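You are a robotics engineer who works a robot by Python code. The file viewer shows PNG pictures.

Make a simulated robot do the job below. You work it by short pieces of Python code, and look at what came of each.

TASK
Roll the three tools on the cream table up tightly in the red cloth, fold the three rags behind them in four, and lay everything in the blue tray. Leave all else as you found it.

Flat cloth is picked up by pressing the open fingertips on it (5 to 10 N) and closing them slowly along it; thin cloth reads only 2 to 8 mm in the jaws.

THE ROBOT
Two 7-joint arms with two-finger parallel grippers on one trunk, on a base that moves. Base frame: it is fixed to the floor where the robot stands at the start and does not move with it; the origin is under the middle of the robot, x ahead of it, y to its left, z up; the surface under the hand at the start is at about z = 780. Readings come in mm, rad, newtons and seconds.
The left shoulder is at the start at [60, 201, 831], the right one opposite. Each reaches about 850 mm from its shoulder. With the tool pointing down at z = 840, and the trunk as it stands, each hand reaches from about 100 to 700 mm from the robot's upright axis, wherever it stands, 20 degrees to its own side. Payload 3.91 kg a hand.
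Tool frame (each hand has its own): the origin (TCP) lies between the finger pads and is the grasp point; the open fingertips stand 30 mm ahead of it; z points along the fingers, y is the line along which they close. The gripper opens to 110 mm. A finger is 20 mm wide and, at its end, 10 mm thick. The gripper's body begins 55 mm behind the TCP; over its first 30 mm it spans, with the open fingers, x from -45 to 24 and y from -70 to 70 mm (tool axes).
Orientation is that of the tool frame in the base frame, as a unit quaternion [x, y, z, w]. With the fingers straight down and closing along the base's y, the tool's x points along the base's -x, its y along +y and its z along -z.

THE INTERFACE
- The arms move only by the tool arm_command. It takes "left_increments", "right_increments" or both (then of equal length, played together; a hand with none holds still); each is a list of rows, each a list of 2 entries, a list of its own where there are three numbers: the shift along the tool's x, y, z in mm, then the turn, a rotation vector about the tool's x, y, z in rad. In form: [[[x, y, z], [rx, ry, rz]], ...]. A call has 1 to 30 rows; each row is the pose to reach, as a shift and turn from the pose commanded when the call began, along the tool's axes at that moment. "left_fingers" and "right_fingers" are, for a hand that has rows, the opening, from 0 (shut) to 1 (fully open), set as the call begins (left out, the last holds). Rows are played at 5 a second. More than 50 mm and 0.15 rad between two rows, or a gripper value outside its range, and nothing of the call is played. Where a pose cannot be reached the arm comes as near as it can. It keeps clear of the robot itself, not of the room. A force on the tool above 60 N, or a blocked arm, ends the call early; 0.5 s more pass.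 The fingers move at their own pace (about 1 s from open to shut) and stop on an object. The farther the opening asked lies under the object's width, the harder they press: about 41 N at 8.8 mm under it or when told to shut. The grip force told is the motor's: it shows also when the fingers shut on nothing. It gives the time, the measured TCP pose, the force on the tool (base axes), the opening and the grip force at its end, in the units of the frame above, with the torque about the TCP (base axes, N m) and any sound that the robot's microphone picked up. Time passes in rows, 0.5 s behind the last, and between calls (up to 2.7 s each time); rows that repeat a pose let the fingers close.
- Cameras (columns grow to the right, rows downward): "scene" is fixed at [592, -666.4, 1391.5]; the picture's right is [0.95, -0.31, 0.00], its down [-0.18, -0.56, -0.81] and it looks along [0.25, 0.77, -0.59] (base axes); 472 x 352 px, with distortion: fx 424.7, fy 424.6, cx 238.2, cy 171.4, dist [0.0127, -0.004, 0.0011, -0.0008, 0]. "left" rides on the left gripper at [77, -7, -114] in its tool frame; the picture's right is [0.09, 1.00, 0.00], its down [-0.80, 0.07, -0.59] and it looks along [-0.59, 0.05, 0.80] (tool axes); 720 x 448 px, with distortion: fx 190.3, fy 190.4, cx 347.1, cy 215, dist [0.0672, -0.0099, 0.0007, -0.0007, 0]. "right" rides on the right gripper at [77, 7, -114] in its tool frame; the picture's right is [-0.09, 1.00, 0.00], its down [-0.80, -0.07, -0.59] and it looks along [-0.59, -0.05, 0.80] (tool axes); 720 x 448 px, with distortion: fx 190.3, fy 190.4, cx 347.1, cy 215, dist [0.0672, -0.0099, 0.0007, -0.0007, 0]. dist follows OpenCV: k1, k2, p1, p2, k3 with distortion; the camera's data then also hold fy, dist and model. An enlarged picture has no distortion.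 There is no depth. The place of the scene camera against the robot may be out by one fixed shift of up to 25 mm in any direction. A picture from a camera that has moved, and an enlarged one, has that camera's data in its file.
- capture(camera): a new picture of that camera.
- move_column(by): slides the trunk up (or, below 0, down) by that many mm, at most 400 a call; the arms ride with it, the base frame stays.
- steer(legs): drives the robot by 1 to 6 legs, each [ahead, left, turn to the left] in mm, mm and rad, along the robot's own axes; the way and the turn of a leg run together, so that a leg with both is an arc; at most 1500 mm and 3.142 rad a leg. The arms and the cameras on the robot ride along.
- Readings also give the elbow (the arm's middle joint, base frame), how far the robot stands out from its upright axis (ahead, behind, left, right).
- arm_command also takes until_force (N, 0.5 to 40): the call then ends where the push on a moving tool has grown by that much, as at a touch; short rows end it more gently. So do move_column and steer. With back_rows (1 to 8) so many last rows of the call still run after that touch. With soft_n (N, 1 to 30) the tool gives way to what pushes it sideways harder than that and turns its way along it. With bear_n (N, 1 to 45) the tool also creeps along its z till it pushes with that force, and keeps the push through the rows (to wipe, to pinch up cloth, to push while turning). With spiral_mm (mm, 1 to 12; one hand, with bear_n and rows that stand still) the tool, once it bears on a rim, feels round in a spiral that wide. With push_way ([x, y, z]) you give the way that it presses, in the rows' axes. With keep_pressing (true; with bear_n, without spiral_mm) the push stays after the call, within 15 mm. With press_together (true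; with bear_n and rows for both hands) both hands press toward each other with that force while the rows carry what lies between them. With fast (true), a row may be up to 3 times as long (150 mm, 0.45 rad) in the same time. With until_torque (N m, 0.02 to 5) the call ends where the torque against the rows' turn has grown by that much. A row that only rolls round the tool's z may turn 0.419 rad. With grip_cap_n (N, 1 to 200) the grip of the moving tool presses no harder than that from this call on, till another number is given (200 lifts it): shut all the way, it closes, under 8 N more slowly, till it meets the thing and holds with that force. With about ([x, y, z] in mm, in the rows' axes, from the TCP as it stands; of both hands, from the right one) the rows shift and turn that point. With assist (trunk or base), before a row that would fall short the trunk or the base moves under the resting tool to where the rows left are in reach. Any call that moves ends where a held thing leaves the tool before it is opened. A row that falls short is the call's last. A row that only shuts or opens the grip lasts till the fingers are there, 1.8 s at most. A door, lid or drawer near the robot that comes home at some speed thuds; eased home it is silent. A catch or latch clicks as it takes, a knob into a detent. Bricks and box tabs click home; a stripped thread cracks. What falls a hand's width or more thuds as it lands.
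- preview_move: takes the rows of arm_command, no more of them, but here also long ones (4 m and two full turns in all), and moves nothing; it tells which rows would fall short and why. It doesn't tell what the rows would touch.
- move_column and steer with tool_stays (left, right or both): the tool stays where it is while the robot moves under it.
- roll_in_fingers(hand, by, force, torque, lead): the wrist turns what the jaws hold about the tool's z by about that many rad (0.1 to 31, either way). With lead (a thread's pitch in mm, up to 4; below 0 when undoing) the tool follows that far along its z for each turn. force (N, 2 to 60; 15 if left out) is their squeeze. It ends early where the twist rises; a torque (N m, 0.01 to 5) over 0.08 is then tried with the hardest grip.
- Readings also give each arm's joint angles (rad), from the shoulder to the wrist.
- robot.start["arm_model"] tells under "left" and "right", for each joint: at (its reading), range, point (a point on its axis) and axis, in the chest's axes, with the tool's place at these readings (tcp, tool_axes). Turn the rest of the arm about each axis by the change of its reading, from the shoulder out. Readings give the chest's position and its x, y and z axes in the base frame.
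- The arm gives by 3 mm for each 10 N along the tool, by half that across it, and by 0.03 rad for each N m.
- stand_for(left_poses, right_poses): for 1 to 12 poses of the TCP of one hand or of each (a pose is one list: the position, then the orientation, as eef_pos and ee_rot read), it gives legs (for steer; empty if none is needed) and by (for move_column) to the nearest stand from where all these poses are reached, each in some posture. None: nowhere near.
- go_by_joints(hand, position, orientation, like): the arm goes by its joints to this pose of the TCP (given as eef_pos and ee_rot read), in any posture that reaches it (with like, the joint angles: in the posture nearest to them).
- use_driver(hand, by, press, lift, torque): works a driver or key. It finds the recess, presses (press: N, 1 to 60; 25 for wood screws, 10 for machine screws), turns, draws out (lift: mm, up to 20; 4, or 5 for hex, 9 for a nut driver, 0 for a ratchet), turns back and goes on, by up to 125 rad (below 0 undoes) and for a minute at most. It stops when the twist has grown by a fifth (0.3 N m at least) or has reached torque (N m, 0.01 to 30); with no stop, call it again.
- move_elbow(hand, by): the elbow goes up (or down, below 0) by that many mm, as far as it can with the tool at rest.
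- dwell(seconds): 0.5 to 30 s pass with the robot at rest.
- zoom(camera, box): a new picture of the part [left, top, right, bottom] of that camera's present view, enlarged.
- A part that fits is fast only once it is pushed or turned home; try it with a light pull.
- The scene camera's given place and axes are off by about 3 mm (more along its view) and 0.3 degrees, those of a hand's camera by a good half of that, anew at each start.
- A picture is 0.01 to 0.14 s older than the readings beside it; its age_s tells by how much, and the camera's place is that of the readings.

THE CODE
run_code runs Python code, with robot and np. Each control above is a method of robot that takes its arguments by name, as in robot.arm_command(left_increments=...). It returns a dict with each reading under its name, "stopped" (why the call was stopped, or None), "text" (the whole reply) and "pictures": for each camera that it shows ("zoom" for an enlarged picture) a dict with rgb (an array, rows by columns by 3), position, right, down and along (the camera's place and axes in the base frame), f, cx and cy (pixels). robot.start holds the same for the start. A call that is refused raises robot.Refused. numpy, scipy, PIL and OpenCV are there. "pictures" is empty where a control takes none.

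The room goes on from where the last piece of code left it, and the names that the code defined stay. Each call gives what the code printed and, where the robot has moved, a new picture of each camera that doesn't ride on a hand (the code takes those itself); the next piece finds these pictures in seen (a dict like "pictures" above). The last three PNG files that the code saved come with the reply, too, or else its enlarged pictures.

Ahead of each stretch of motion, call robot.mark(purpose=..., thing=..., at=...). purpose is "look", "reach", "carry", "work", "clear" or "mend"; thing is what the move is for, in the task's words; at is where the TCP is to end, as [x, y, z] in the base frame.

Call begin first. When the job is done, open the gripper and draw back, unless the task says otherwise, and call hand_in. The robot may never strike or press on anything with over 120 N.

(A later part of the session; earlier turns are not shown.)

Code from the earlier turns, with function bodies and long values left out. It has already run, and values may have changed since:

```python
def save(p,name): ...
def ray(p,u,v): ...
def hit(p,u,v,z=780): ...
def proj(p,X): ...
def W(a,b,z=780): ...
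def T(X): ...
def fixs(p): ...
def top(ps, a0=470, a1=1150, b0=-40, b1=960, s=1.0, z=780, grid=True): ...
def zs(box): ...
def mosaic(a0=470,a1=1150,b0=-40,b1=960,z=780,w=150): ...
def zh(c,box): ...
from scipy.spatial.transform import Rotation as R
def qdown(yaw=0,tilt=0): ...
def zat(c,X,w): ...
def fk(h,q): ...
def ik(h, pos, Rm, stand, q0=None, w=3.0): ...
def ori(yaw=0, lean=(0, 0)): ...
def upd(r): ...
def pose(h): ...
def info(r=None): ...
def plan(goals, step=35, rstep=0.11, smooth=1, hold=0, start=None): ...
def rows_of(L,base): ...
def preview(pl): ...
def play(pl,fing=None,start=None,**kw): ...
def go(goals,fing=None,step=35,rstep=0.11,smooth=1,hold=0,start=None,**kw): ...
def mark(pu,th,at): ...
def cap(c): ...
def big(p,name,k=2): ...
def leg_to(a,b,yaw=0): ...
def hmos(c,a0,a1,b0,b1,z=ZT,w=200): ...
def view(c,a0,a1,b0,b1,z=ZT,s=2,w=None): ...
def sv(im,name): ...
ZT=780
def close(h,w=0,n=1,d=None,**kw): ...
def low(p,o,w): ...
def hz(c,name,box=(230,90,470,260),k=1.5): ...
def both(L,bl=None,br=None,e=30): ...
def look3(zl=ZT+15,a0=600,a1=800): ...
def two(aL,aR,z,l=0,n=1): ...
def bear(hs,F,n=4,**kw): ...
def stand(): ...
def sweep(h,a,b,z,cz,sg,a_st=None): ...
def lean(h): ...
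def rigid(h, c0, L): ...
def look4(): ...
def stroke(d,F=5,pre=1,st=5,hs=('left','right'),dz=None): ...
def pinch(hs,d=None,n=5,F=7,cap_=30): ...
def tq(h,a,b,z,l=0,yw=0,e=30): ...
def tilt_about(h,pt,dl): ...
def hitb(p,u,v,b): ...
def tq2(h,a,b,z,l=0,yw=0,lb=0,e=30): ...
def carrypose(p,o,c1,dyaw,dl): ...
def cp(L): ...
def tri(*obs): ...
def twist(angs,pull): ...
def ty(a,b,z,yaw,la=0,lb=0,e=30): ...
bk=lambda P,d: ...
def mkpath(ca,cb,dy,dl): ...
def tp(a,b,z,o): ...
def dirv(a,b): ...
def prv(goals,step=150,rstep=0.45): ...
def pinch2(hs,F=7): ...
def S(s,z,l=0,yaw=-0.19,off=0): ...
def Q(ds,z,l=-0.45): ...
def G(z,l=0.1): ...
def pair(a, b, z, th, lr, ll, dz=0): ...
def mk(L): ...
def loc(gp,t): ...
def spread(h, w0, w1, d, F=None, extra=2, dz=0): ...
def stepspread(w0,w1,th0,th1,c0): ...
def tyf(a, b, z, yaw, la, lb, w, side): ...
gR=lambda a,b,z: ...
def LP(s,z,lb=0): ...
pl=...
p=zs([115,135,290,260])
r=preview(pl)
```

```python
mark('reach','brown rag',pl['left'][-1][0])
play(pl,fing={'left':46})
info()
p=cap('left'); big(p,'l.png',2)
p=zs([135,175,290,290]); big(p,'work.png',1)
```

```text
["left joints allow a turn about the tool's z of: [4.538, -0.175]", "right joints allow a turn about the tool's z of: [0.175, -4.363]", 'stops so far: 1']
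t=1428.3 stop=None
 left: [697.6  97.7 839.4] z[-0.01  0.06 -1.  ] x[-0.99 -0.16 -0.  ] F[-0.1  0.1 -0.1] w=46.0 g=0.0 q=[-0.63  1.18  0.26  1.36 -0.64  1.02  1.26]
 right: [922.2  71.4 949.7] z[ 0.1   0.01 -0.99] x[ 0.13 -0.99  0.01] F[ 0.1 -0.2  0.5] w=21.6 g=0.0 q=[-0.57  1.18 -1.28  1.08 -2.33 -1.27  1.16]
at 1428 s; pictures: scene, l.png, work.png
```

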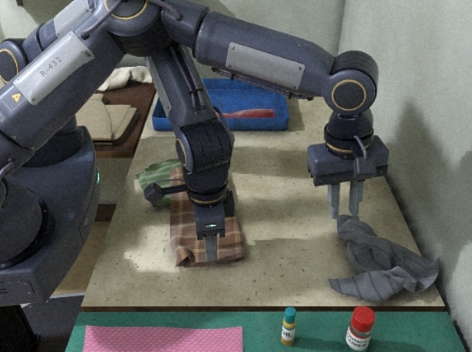

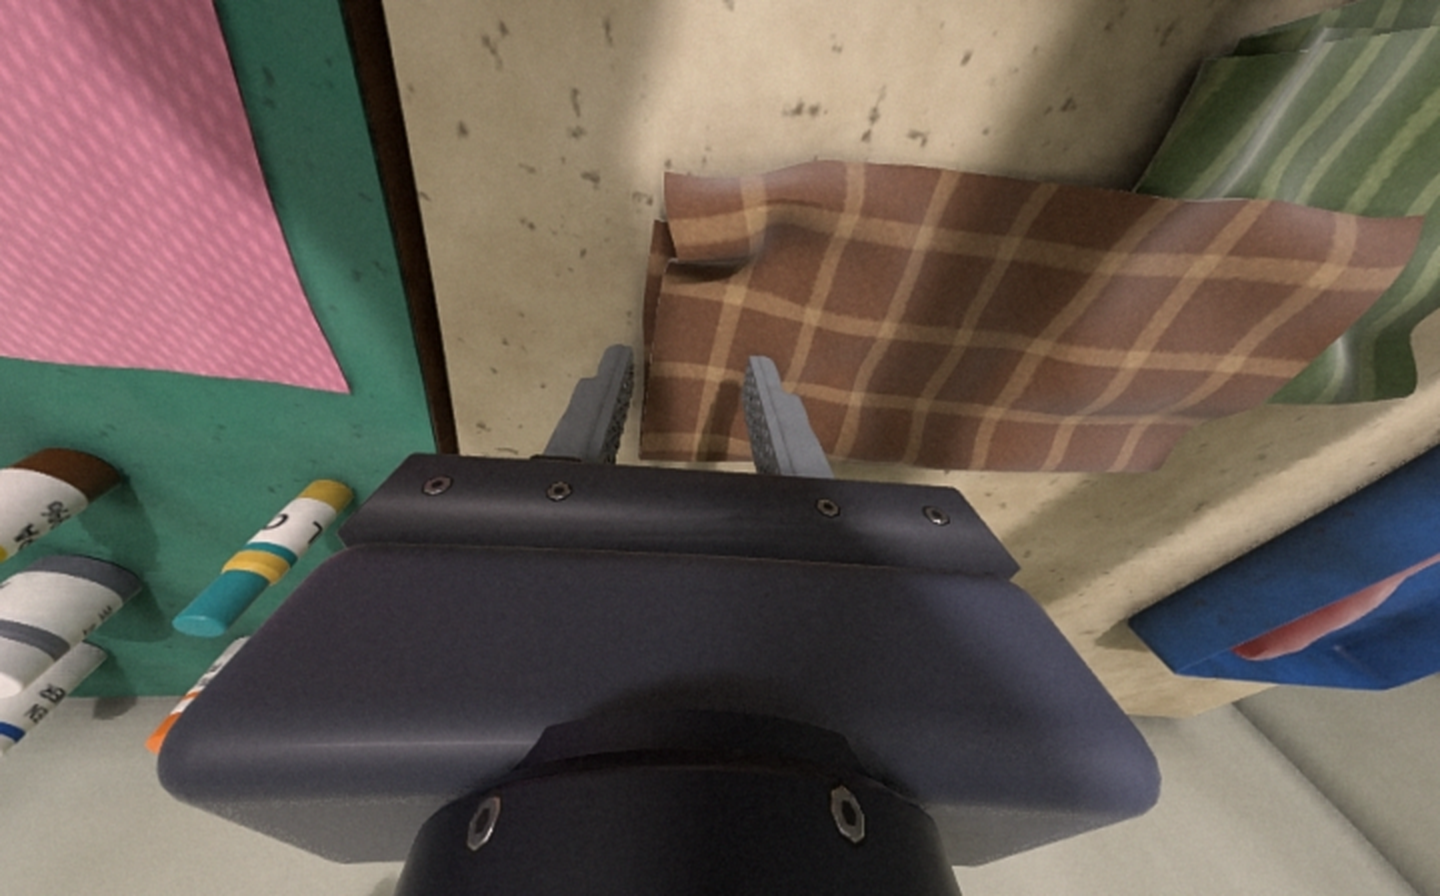

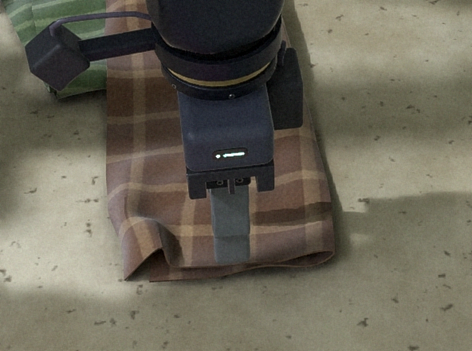

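```python
g=ty(697,98,6,0.16,0,0.06)
mark('reach','brown rag',g[0])
go({'left':[g]},step=15,smooth=0)
pinch2(['left'],F=7)
info()
p=zh('left',[260,110,440,222]); big(p,'l.png',1)
p=zs([135,175,290,290]); big(p,'work.png',2)
```

```text
["left joints allow a turn about the tool's z of: [4.538, -0.524]", 'stops so far: 1']
t=1435.0 stop=None
 left: [697.5  96.  811.6] z[ 0.    0.06 -1.  ] x[-0.99 -0.16 -0.01] F[-1.1 -0.7  7.9] w=3.1 g=25.6 q=[-0.63  1.23  0.23  1.36 -0.66  0.96  1.27]
 right: [922.   71.1 950. ] z[ 0.1   0.   -0.99] x[ 0.13 -0.99  0.01] F[ 0.2 -0.   0.5] w=21.6 g=0.1 q=[-0.57  1.18 -1.28  1.08 -2.33 -1.27  1.16]
at 1435 s; pictures: scene, l.png, work.png
```

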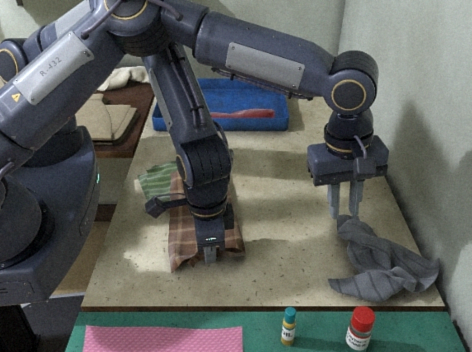

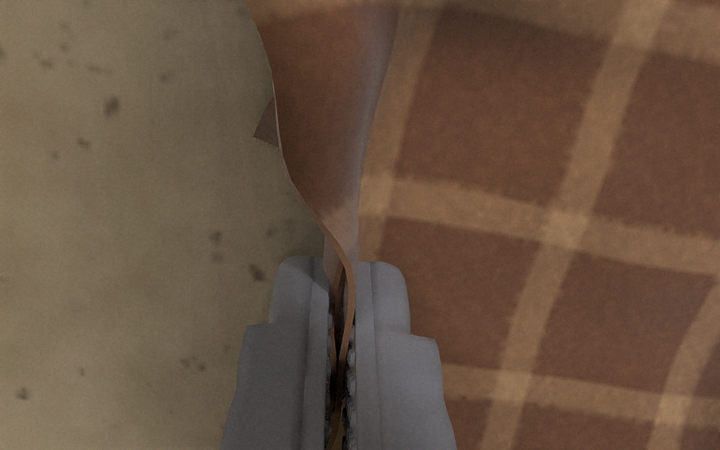

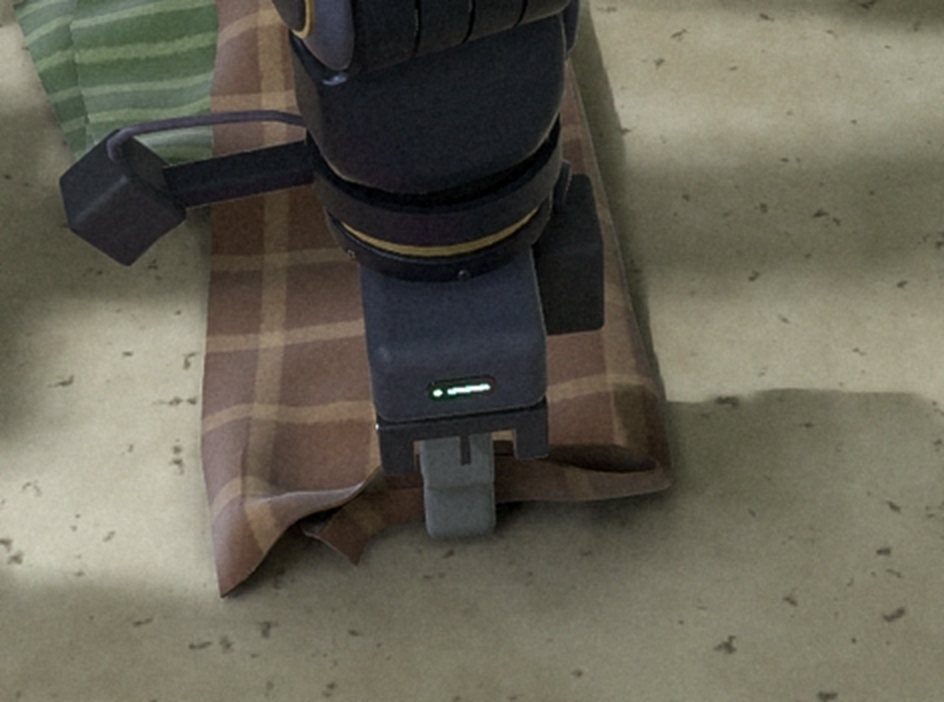

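```python
gl=[ty(694,112,45,0.16,0,0.0),ty(686,150,90,0.17,0.02,-0.12),ty(673,210,115,0.18,0.05,-0.28),ty(660,275,104,0.19,0.08,-0.45),ty(651,322,68,0.19,0.1,-0.55)]
pl=plan({'left':gl},step=22,rstep=0.08,smooth=1)
r=preview(pl); print(r['text'][:200])
if 'every row' in r['text']:
    mark('work','brown rag',gl[-1][0])
    play(pl)
info()
p=cap('left'); big(p,'l.png',2)
p=zs([115,135,290,260]); big(p,'work.png',2)
```

```text
preview: every row is in reach
every row is in reach
["left joints allow a turn about the tool's z of: [4.189, -3.84]", 'stops so far: 1']
t=1440.0 stop=None
 left: [648.1 338.1 870.6] z[ 0.1  -0.52 -0.85] x[-0.98 -0.19 -0.  ] F[0.1 0.  0. ] w=3.1 g=25.3 q=[ 0.5   0.66  0.63  2.12 -0.39  0.44  0.43]
 right: [922.2  72.  950. ] z[ 0.1   0.   -0.99] x[ 0.13 -0.99  0.01] F[ 0.2 -0.2  0.5] w=21.6 g=0.0 q=[-0.57  1.18 -1.28  1.08 -2.33 -1.27  1.16]
at 1440 s; pictures: scene, l.png, work.png
```

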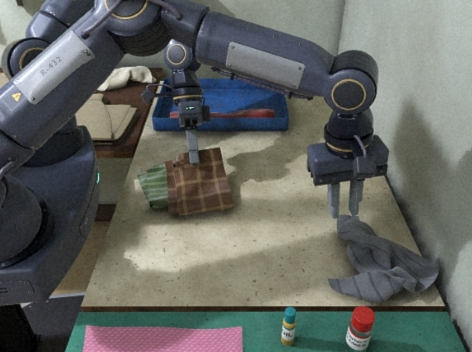

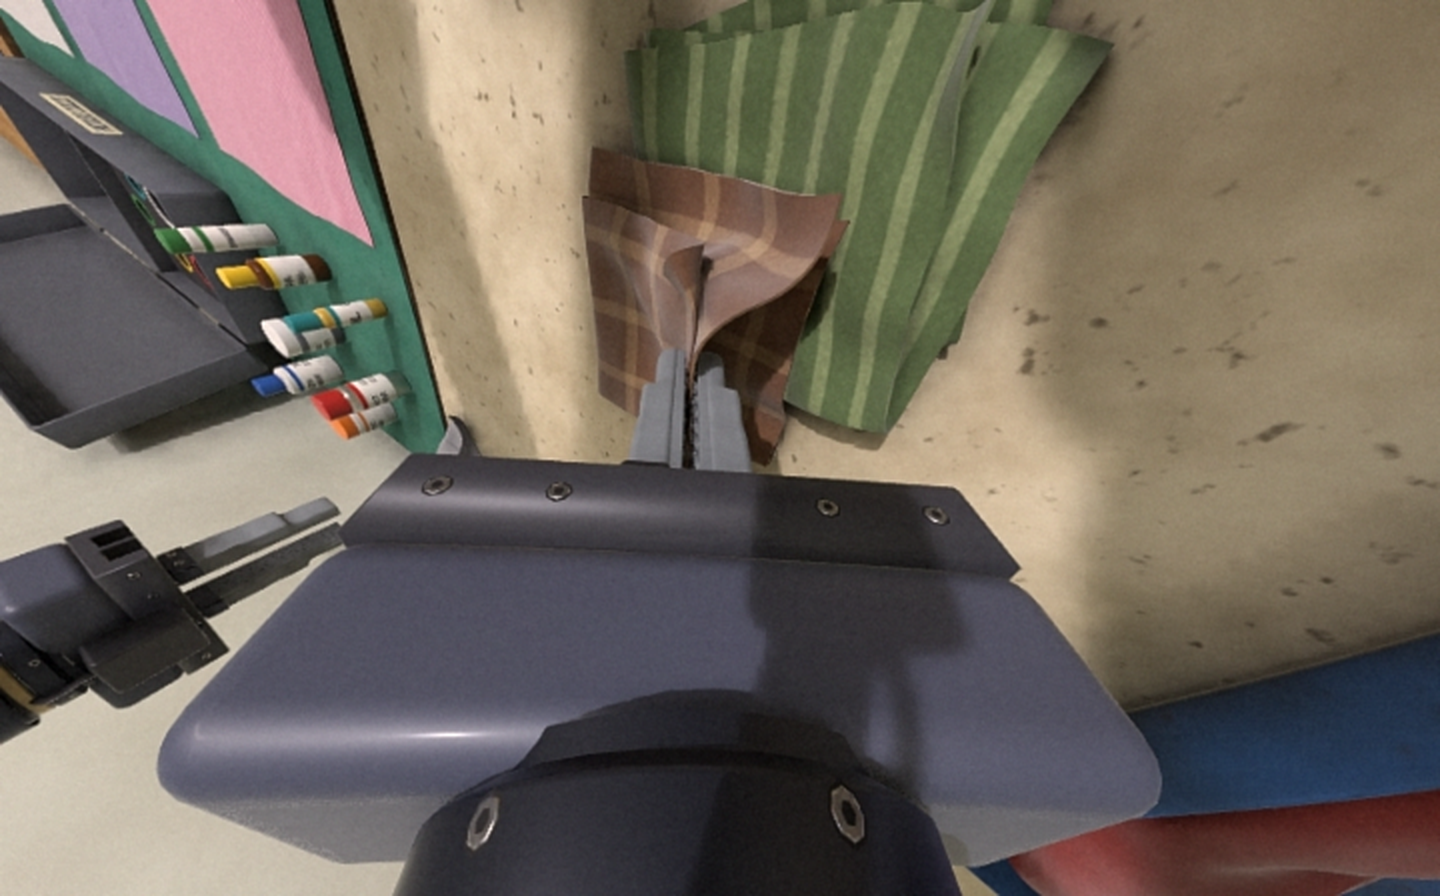

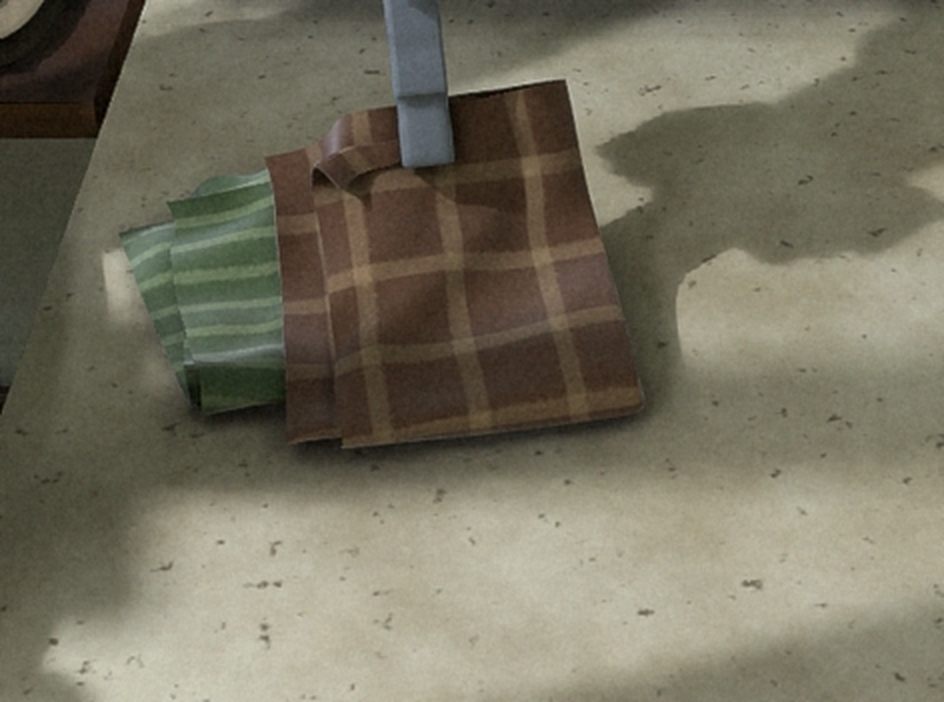

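```python
g=ty(648,334,46,0.19,0.11,-0.65)
mark('work','brown rag',g[0])
go({'left':[g]},step=10,rstep=0.05,smooth=0)
info()
g2=[ty(647,338,46,0.19,0.11,-0.65,)+(2,),ty(643,362,44,0.19,0.11,-0.65),ty(640,385,62,0.19,0.1,-0.6),ty(640,395,110,0.1,0.05,-0.4)]
mark('clear','brown rag',g2[-1][0])
go({'left':g2},fing={'left':23},step=14,rstep=0.08,smooth=0)
info()
p=cap('left'); big(p,'l.png',2)
p=zs([115,135,290,260]); big(p,'work.png',2)
```

```text
["left joints allow a turn about the tool's z of: [4.014, -4.014]", 'stops so far: 1']
t=1441.1 stop=None
 left: [644.6 352.7 849.7] z[ 0.1  -0.61 -0.79] x[-0.98 -0.19  0.01] F[ 0.1  0.  -0.3] w=3.1 g=25.2 q=[ 0.68  0.77  0.7   2.11 -0.37  0.43  0.27]
 right: [922.1  72.2 950.1] z[ 0.1   0.   -0.99] x[ 0.13 -0.99  0.01] F[ 0.1 -0.1  0.5] w=21.6 g=0.0 q=[-0.57  1.18 -1.28  1.08 -2.33 -1.27  1.16]
["left joints allow a turn about the tool's z of: [4.014, -4.014]", 'stops so far: 1']
t=1443.8 stop=None
 left: [638.7 406.6 917. ] z[ 0.05 -0.39 -0.92] x[-0.99 -0.1  -0.01] F[ 0.   0.  -0.2] w=23.1 g=0.0 q=[ 0.67  0.48  0.77  2.06 -0.41  0.75  0.32]
 right: [922.1  72.1 949.9] z[ 0.1   0.   -0.99] x[ 0.13 -0.99  0.01] F[ 0.2 -0.4  0.3] w=21.6 g=0.0 q=[-0.57  1.19 -1.28  1.08 -2.33 -1.27  1.16]
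at 1444 s; pictures: scene, l.png, work.png
```

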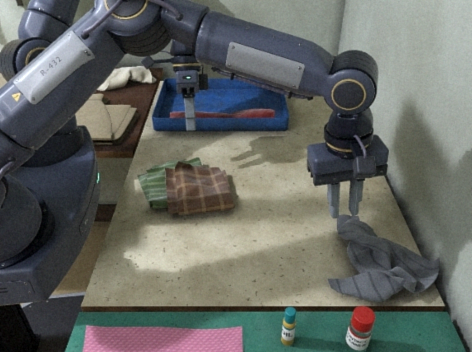

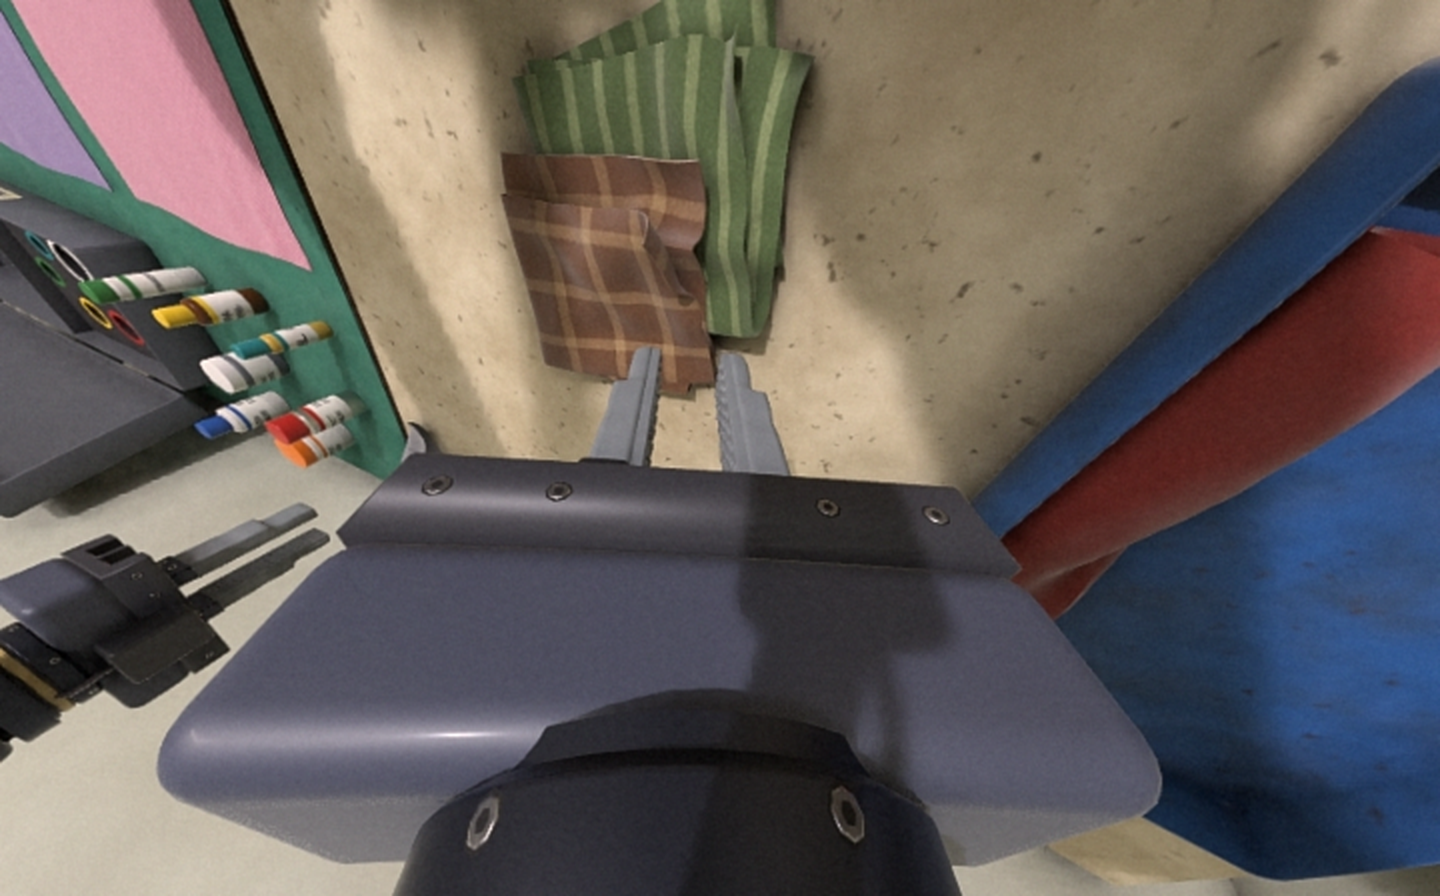

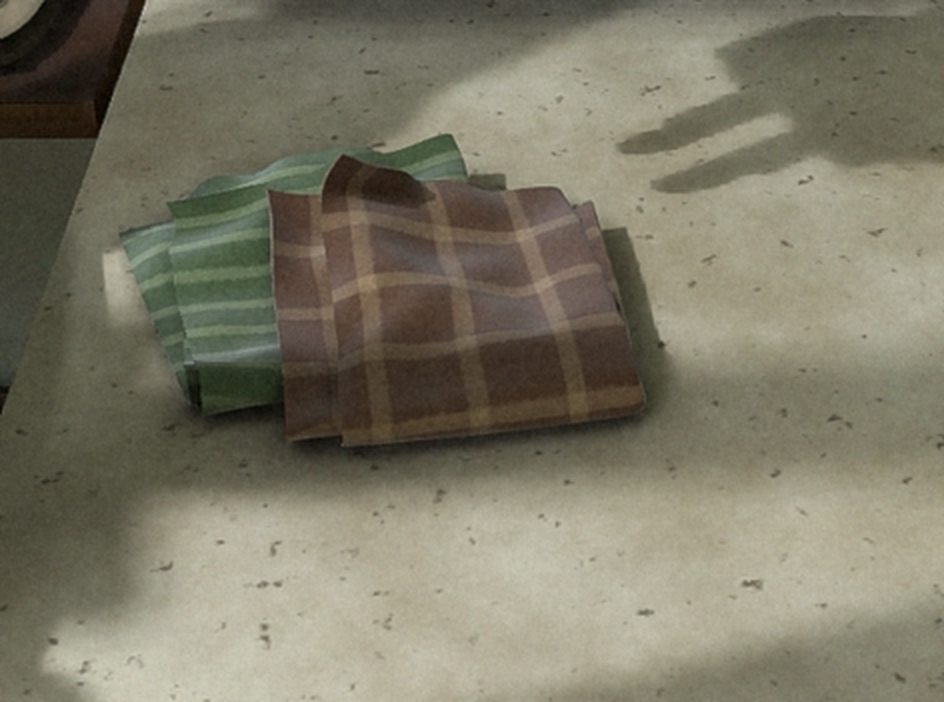

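```python
pL=zh('left',[230,0,430,210]); big(pL,'l.png',2)
pS=zs([150,150,230,210]); big(pS,'s.png',2)
print(pL['rgb'].shape,pS['rgb'].shape)
```

```text
(450, 720, 3) (351, 472, 3)
at 1444 s; pictures: l.png, s.png
```

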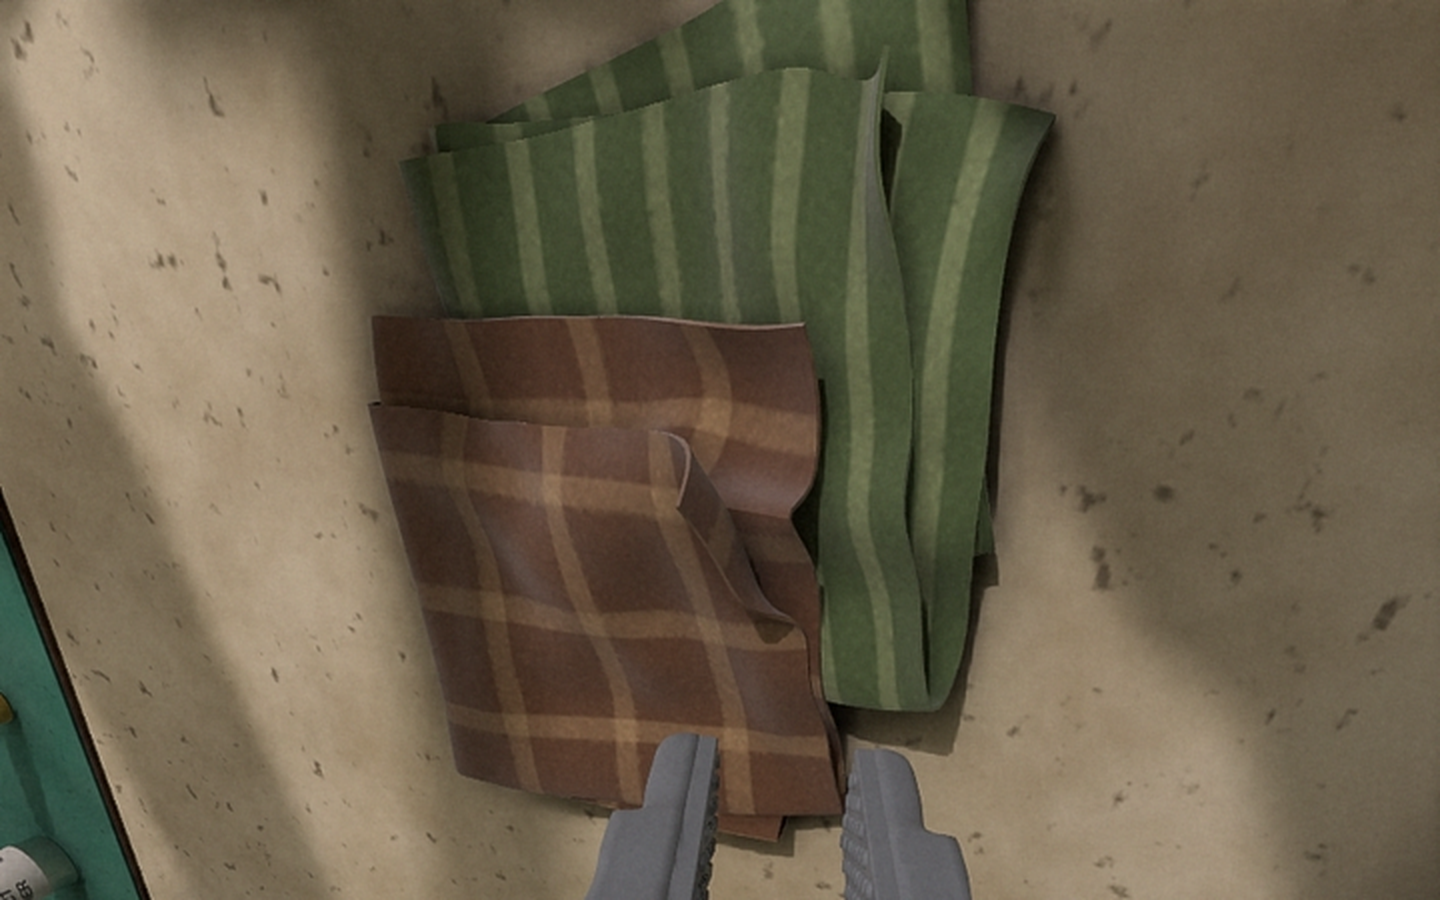

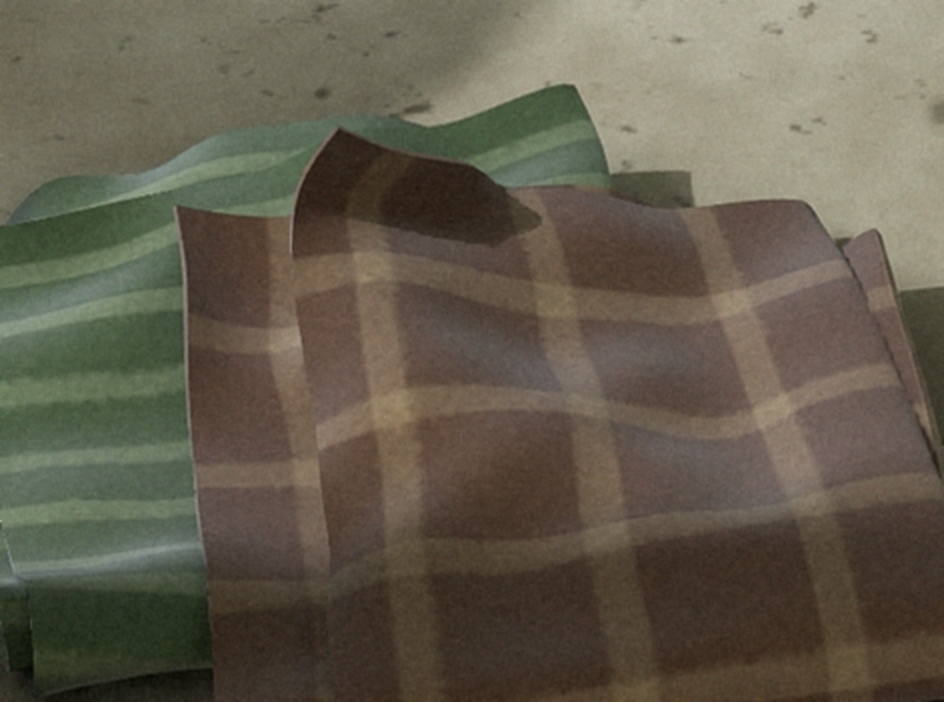

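```python
def tr2(nm,l,s): 
    print(nm, tri((pL,l[0]/2,l[1]/2),(pS,s[0]/2,s[1]/2)))
tr2('dogear tip',(680,505),(338,128))
tr2('layer2 corner',(803,324),(176,206))
tr2('green spine tip',(935,710),(570,85))
tr2('brown top spine corner',(843,812),(805,200))
tr2('brown low spine corner',(780,840),(877,231))
tr2('ear base',(668,432),(293,255))
pS2=zs([115,135,290,260])
def tr3(nm,l,s): 
    print(nm, tri((pL,l[0]/2,l[1]/2),(pS2,s[0]/2,s[1]/2)))
tr3('F2 free corner',(373,317),(287,439))
tr3('F2 free corner2',(370,405),(342,445))
tr3('F2 spine corner',(460,773),(642,405))
tr3('green F2 corner',(402,162),(203,411))
tr3('green top corner',(886,46),(168,201))
sv(view('scene',480,800,150,470,z=ZT+25,s=2.5),'top.png')
```

```text
dogear tip (array([612.6, 338.8,  59.7]), array([1.2, 1.2]))
layer2 corner (array([576.6, 350.4,  32.9]), array([1.3, 1.3]))
green spine tip (array([651.7, 402.2,  26.8]), array([0.7, 0.7]))
brown top spine corner (array([701. , 381.3,  11.8]), array([1.1, 1.1]))
brown low spine corner (array([716.7, 363.9,  16.5]), array([0.9, 0.9]))
ear base (array([603.7, 323.6,  40.1]), array([1.5, 1.5]))
F2 free corner (array([602.4, 210.9,  13.4]), array([0.6, 0.6]))
F2 free corner2 (array([625. , 206.8,  14.1]), array([0., 0.]))
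F2 spine corner (array([742.3, 231.4,  14.2]), array([1.5, 1.5]))
green F2 corner (array([566.7, 226.7,  14.2]), array([1.2, 1.2]))
green top corner (array([531.3, 354.8,  24. ]), array([1.6, 1.6]))
at 1444 s; pictures: top.png
```

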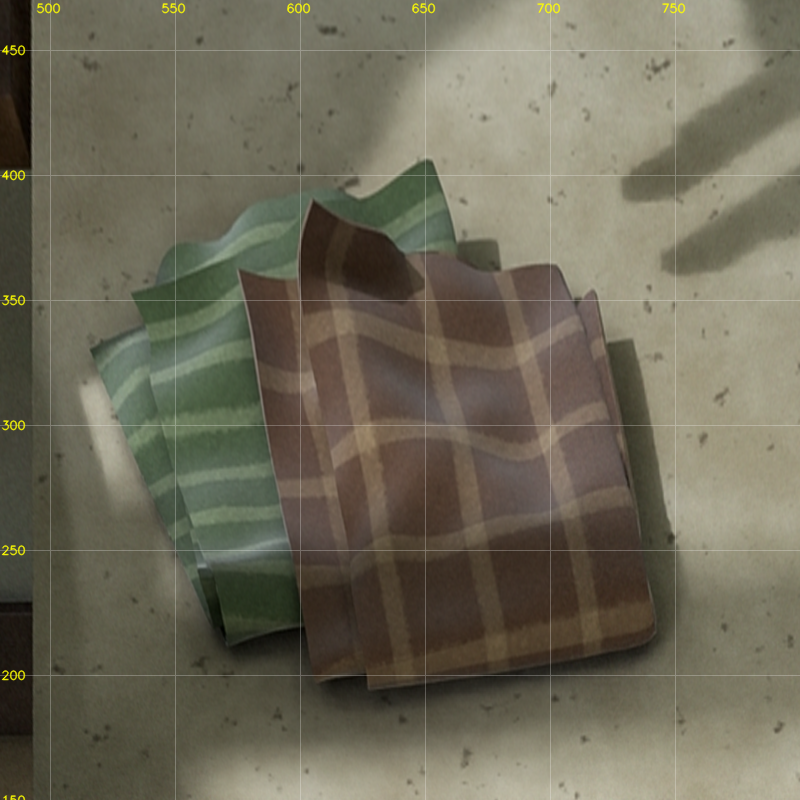

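```python
y0=0.63
pre=[ty(662,300,75,y0,0,0),ty(662,291,47,y0),ty(640,319,38,y0)]
for nm,dy in (('ccw',3.0),('cw',-3.28)):
    gl=pre+[ty(640,319+80*k/6,15,y0+dy*k/6) for k in range(0,7)]
    ye=np.pi*np.sign(dy)
    gl+= [ty(635,480,60,ye),ty(620,490,6,ye),ty(620,570,95,ye,0,-0.4),ty(620,700,80,ye,0,-0.4),ty(620,795,25,ye,0,0.0)]
    pl=plan({'left':gl},step=60,rstep=0.5,smooth=0)
    print(nm,len(pl['left']))
    try:
        r=preview(pl)
    except Exception as e: print(e)
```

```text
ccw 22
preview: every row is in reach
cw 28
preview: every row is in reach
at 1444 s; pictures: scene
```

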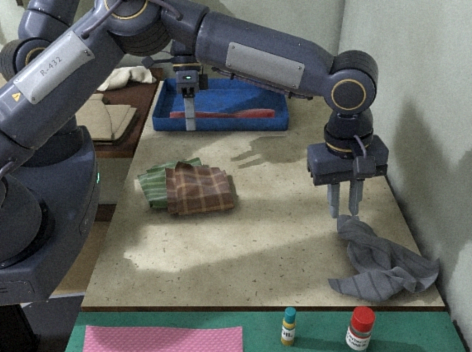

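```python
y0=0.63-np.pi
gl=[ty(655,345,105,-1.2,0,-0.15),ty(664,290,70,y0),ty(662,291,46,y0),ty(640,319,38,y0)]
pl=plan({'left':gl},step=14,rstep=0.14,smooth=1)
r=preview(pl)
if 'every row' in r['text']:
    mark('work','brown rag',gl[-1][0])
    play(pl,fing={'left':60})
info()
p=cap('left'); big(p,'l.png',2)
pS=zs([115,135,290,260]); big(pS,'work.png',2)
```

```text
preview: every row is in reach
["left joints allow a turn about the tool's z of: [1.745, -6.109]", 'stops so far: 1']
t=1449.5 stop=None
 left: [639.3 319.  848.5] z[-0.  0. -1.] x[0.81 0.58 0.  ] F[ 0.3 -0.1  0.5] w=60.1 g=0.0 q=[ 0.31  0.96  0.89  2.04 -1.25  1.12 -1.25]
 right: [922.2  71.8 950.1] z[ 0.1   0.   -0.99] x[ 0.13 -0.99  0.01] F[ 0.3 -0.   0.2] w=21.6 g=0.0 q=[-0.57  1.18 -1.28  1.08 -2.33 -1.27  1.16]
at 1450 s; pictures: scene, l.png, work.png
```

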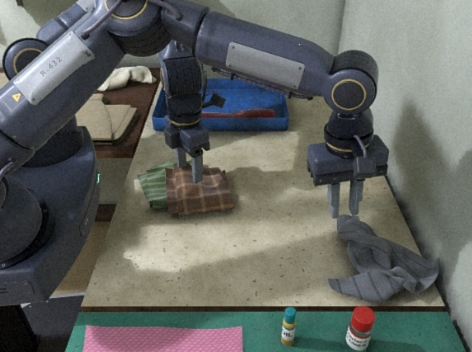

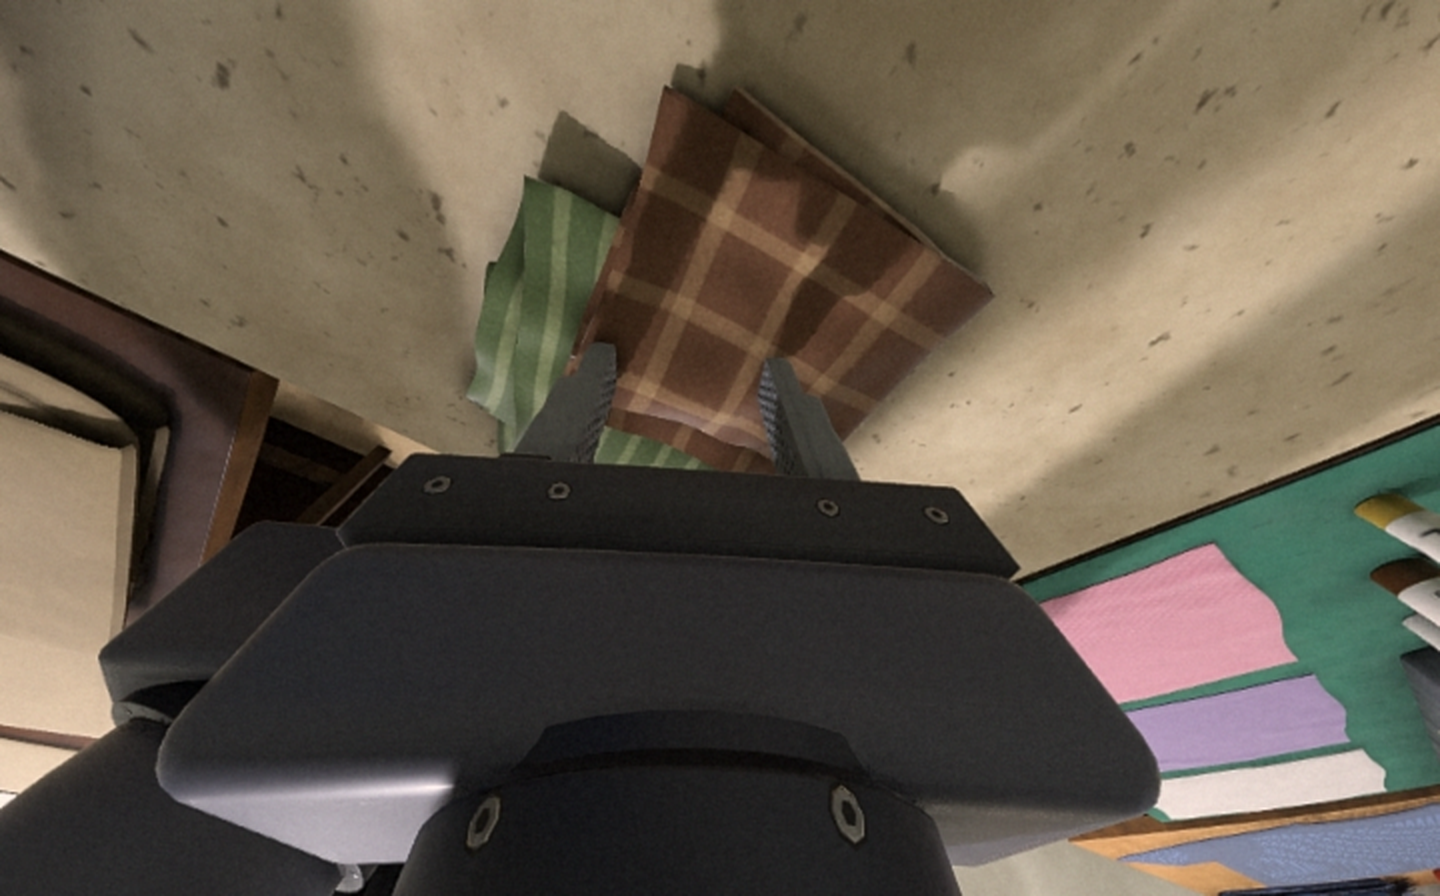

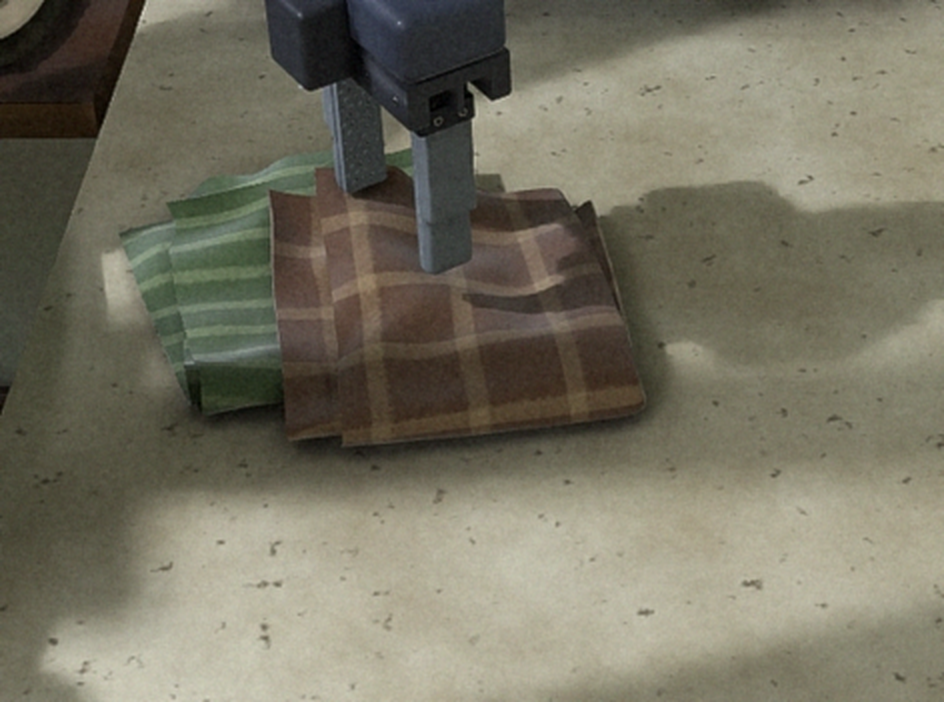

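```python
g=ty(638,319,8,y0)
mark('work','brown rag',g[0])
go({'left':[g]},step=4,smooth=0,until_force=3)
info()
bear(['left'],4,n=3)
info()
zt=T(pose('left')[0])[2]-ZT-30 if T(pose('left')[0])[2]>500 else T(pose('left')[0])[2]-30
print('tip z',zt)
```

```text
STOPPED stopped in row 8 (left hand): the force on the tool changed by as much as was asked; the commanded pose now lies on the row's line, as far along as the tool got
["left joints allow a turn about the tool's z of: [1.745, -6.109]", 'stops so far: 1', "stopped in row 8 (left hand): the force on the tool changed by as much as was asked; the commanded pose now lies on the row's line, as far along as the tool got"]
t=1451.8 stop=stopped in row 8 (left hand): the force on the tool changed by as much as was asked; the commanded pose now lies on the row's line, as far along as the tool got
 left: [638.5 318.7 821.4] z[-0.01  0.   -1.  ] x[ 0.81  0.59 -0.  ] F[-0.1  0.7  2.3] w=60.1 g=0.1 q=[ 0.3   1.01  0.83  2.04 -1.31  1.07 -1.22]
 right: [922.2  71.8 949.8] z[ 0.1   0.   -0.99] x[ 0.13 -0.99  0.01] F[ 0.3 -0.2  0.4] w=21.6 g=0.0 q=[-0.57  1.18 -1.28  1.08 -2.33 -1.27  1.16]
t=1452.7 stop=None
 left: [638.3 318.9 820.9] z[-0.01  0.   -1.  ] x[ 0.81  0.59 -0.  ] F[0.2 0.4 3.5] w=60.1 g=0.1 q=[ 0.3   1.01  0.83  2.04 -1.32  1.07 -1.22]
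 right: [922.1  71.8 950. ] z[ 0.1   0.   -0.99] x[ 0.13 -0.99  0.01] F[ 0.3 -0.1  0.5] w=21.6 g=0.0 q=[-0.57  1.18 -1.28  1.08 -2.33 -1.27  1.16]
tip z 10.899999999999977
at 1453 s; pictures: scene
```

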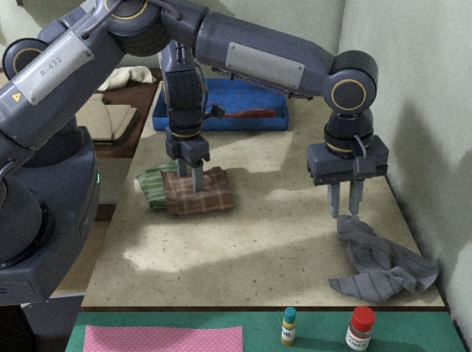

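```python
p0,o0=pose('left')
def twist(dyaw,da,db,F=4.5):
    p0,o0=pose('left')
    p1=p0+(W(da,db,0)-W(0,0,0)); o1=R.from_rotvec([0,0,dyaw])*o0
    mark('work','brown and green rags',p1)
    return play(plan({'left':[(p1,o1)]},step=12,rstep=0.11,smooth=1),bear_n=F)
twist(0.7,0,15)
info()
p=cap('left'); big(p,'l.png',2)
pS=zs([115,125,290,250]); big(pS,'work.png',2)
```

```text
["left joints allow a turn about the tool's z of: [2.443, -5.411]", 'stops so far: 1']
t=1455.0 stop=None
 left: [638.4 333.5 819.9] z[-0.01 -0.   -1.  ] x[ 0.24  0.97 -0.01] F[-0.6  0.4  4.1] w=60.1 g=0.0 q=[ 0.28  0.94  0.74  2.05 -1.26  0.98 -0.59]
 right: [922.2  71.8 949.9] z[ 0.1   0.   -0.99] x[ 0.13 -0.99  0.01] F[ 0.1 -0.3  0.5] w=21.6 g=0.1 q=[-0.57  1.18 -1.28  1.08 -2.33 -1.27  1.16]
at 1455 s; pictures: scene, l.png, work.png
```

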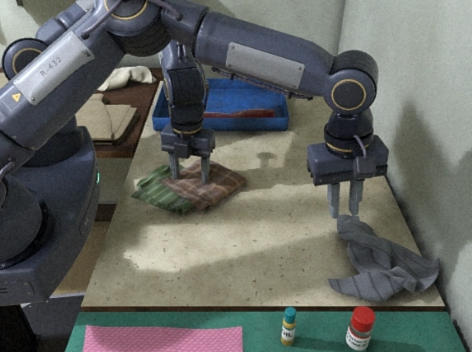

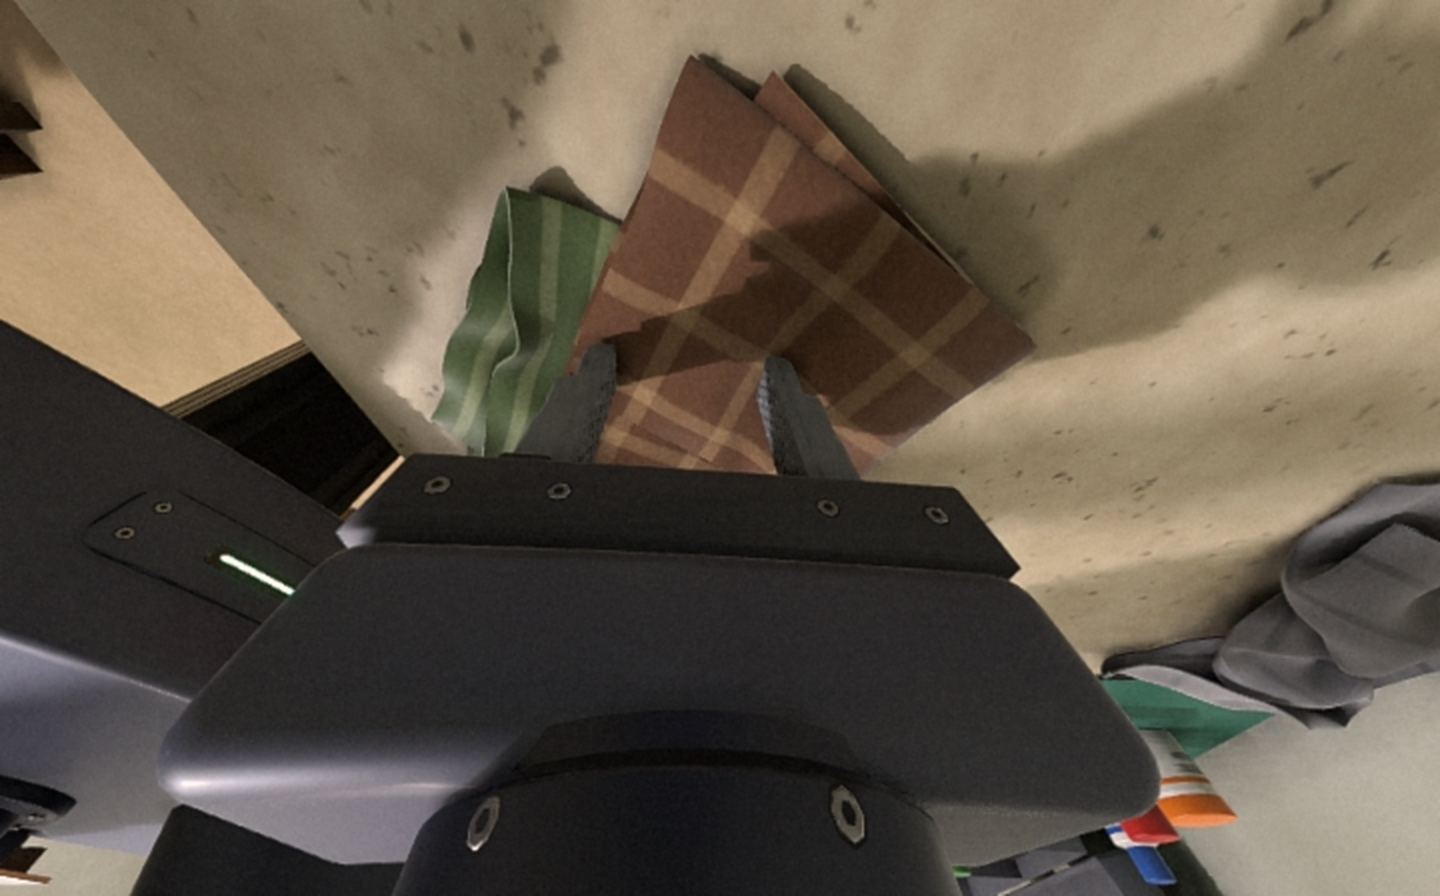

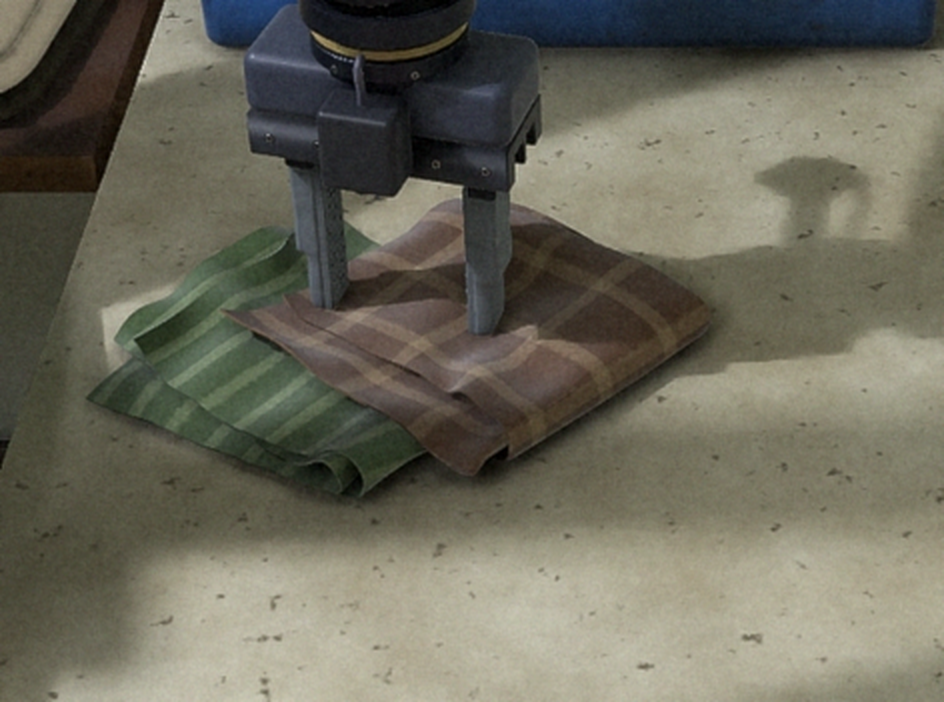

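```python
twist(2.3,-20,45)
info()
p=cap('left'); big(p,'l.png',2)
pS=zs([115,110,290,235]); big(pS,'work.png',2)
sv(view('scene',480,800,230,600,z=ZT+15,s=2.5),'top.png')
```

```text
["left joints allow a turn about the tool's z of: [4.712, -3.491]", 'stops so far: 1']
t=1460.1 stop=None
 left: [618.4 378.  819.2] z[ 0.03 -0.01 -1.  ] x[-0.88 -0.47 -0.02] F[-0.6 -0.8  4.2] w=60.1 g=0.1 q=[ 0.08  0.7   0.31  2.17 -1.08  0.62  1.52]
 right: [922.2  71.7 950. ] z[ 0.1   0.   -0.99] x[ 0.13 -0.99  0.01] F[0.2 0.1 0.4] w=21.6 g=0.0 q=[-0.57  1.18 -1.28  1.08 -2.33 -1.27  1.16]
at 1460 s; pictures: scene, l.png, work.png, top.png
```

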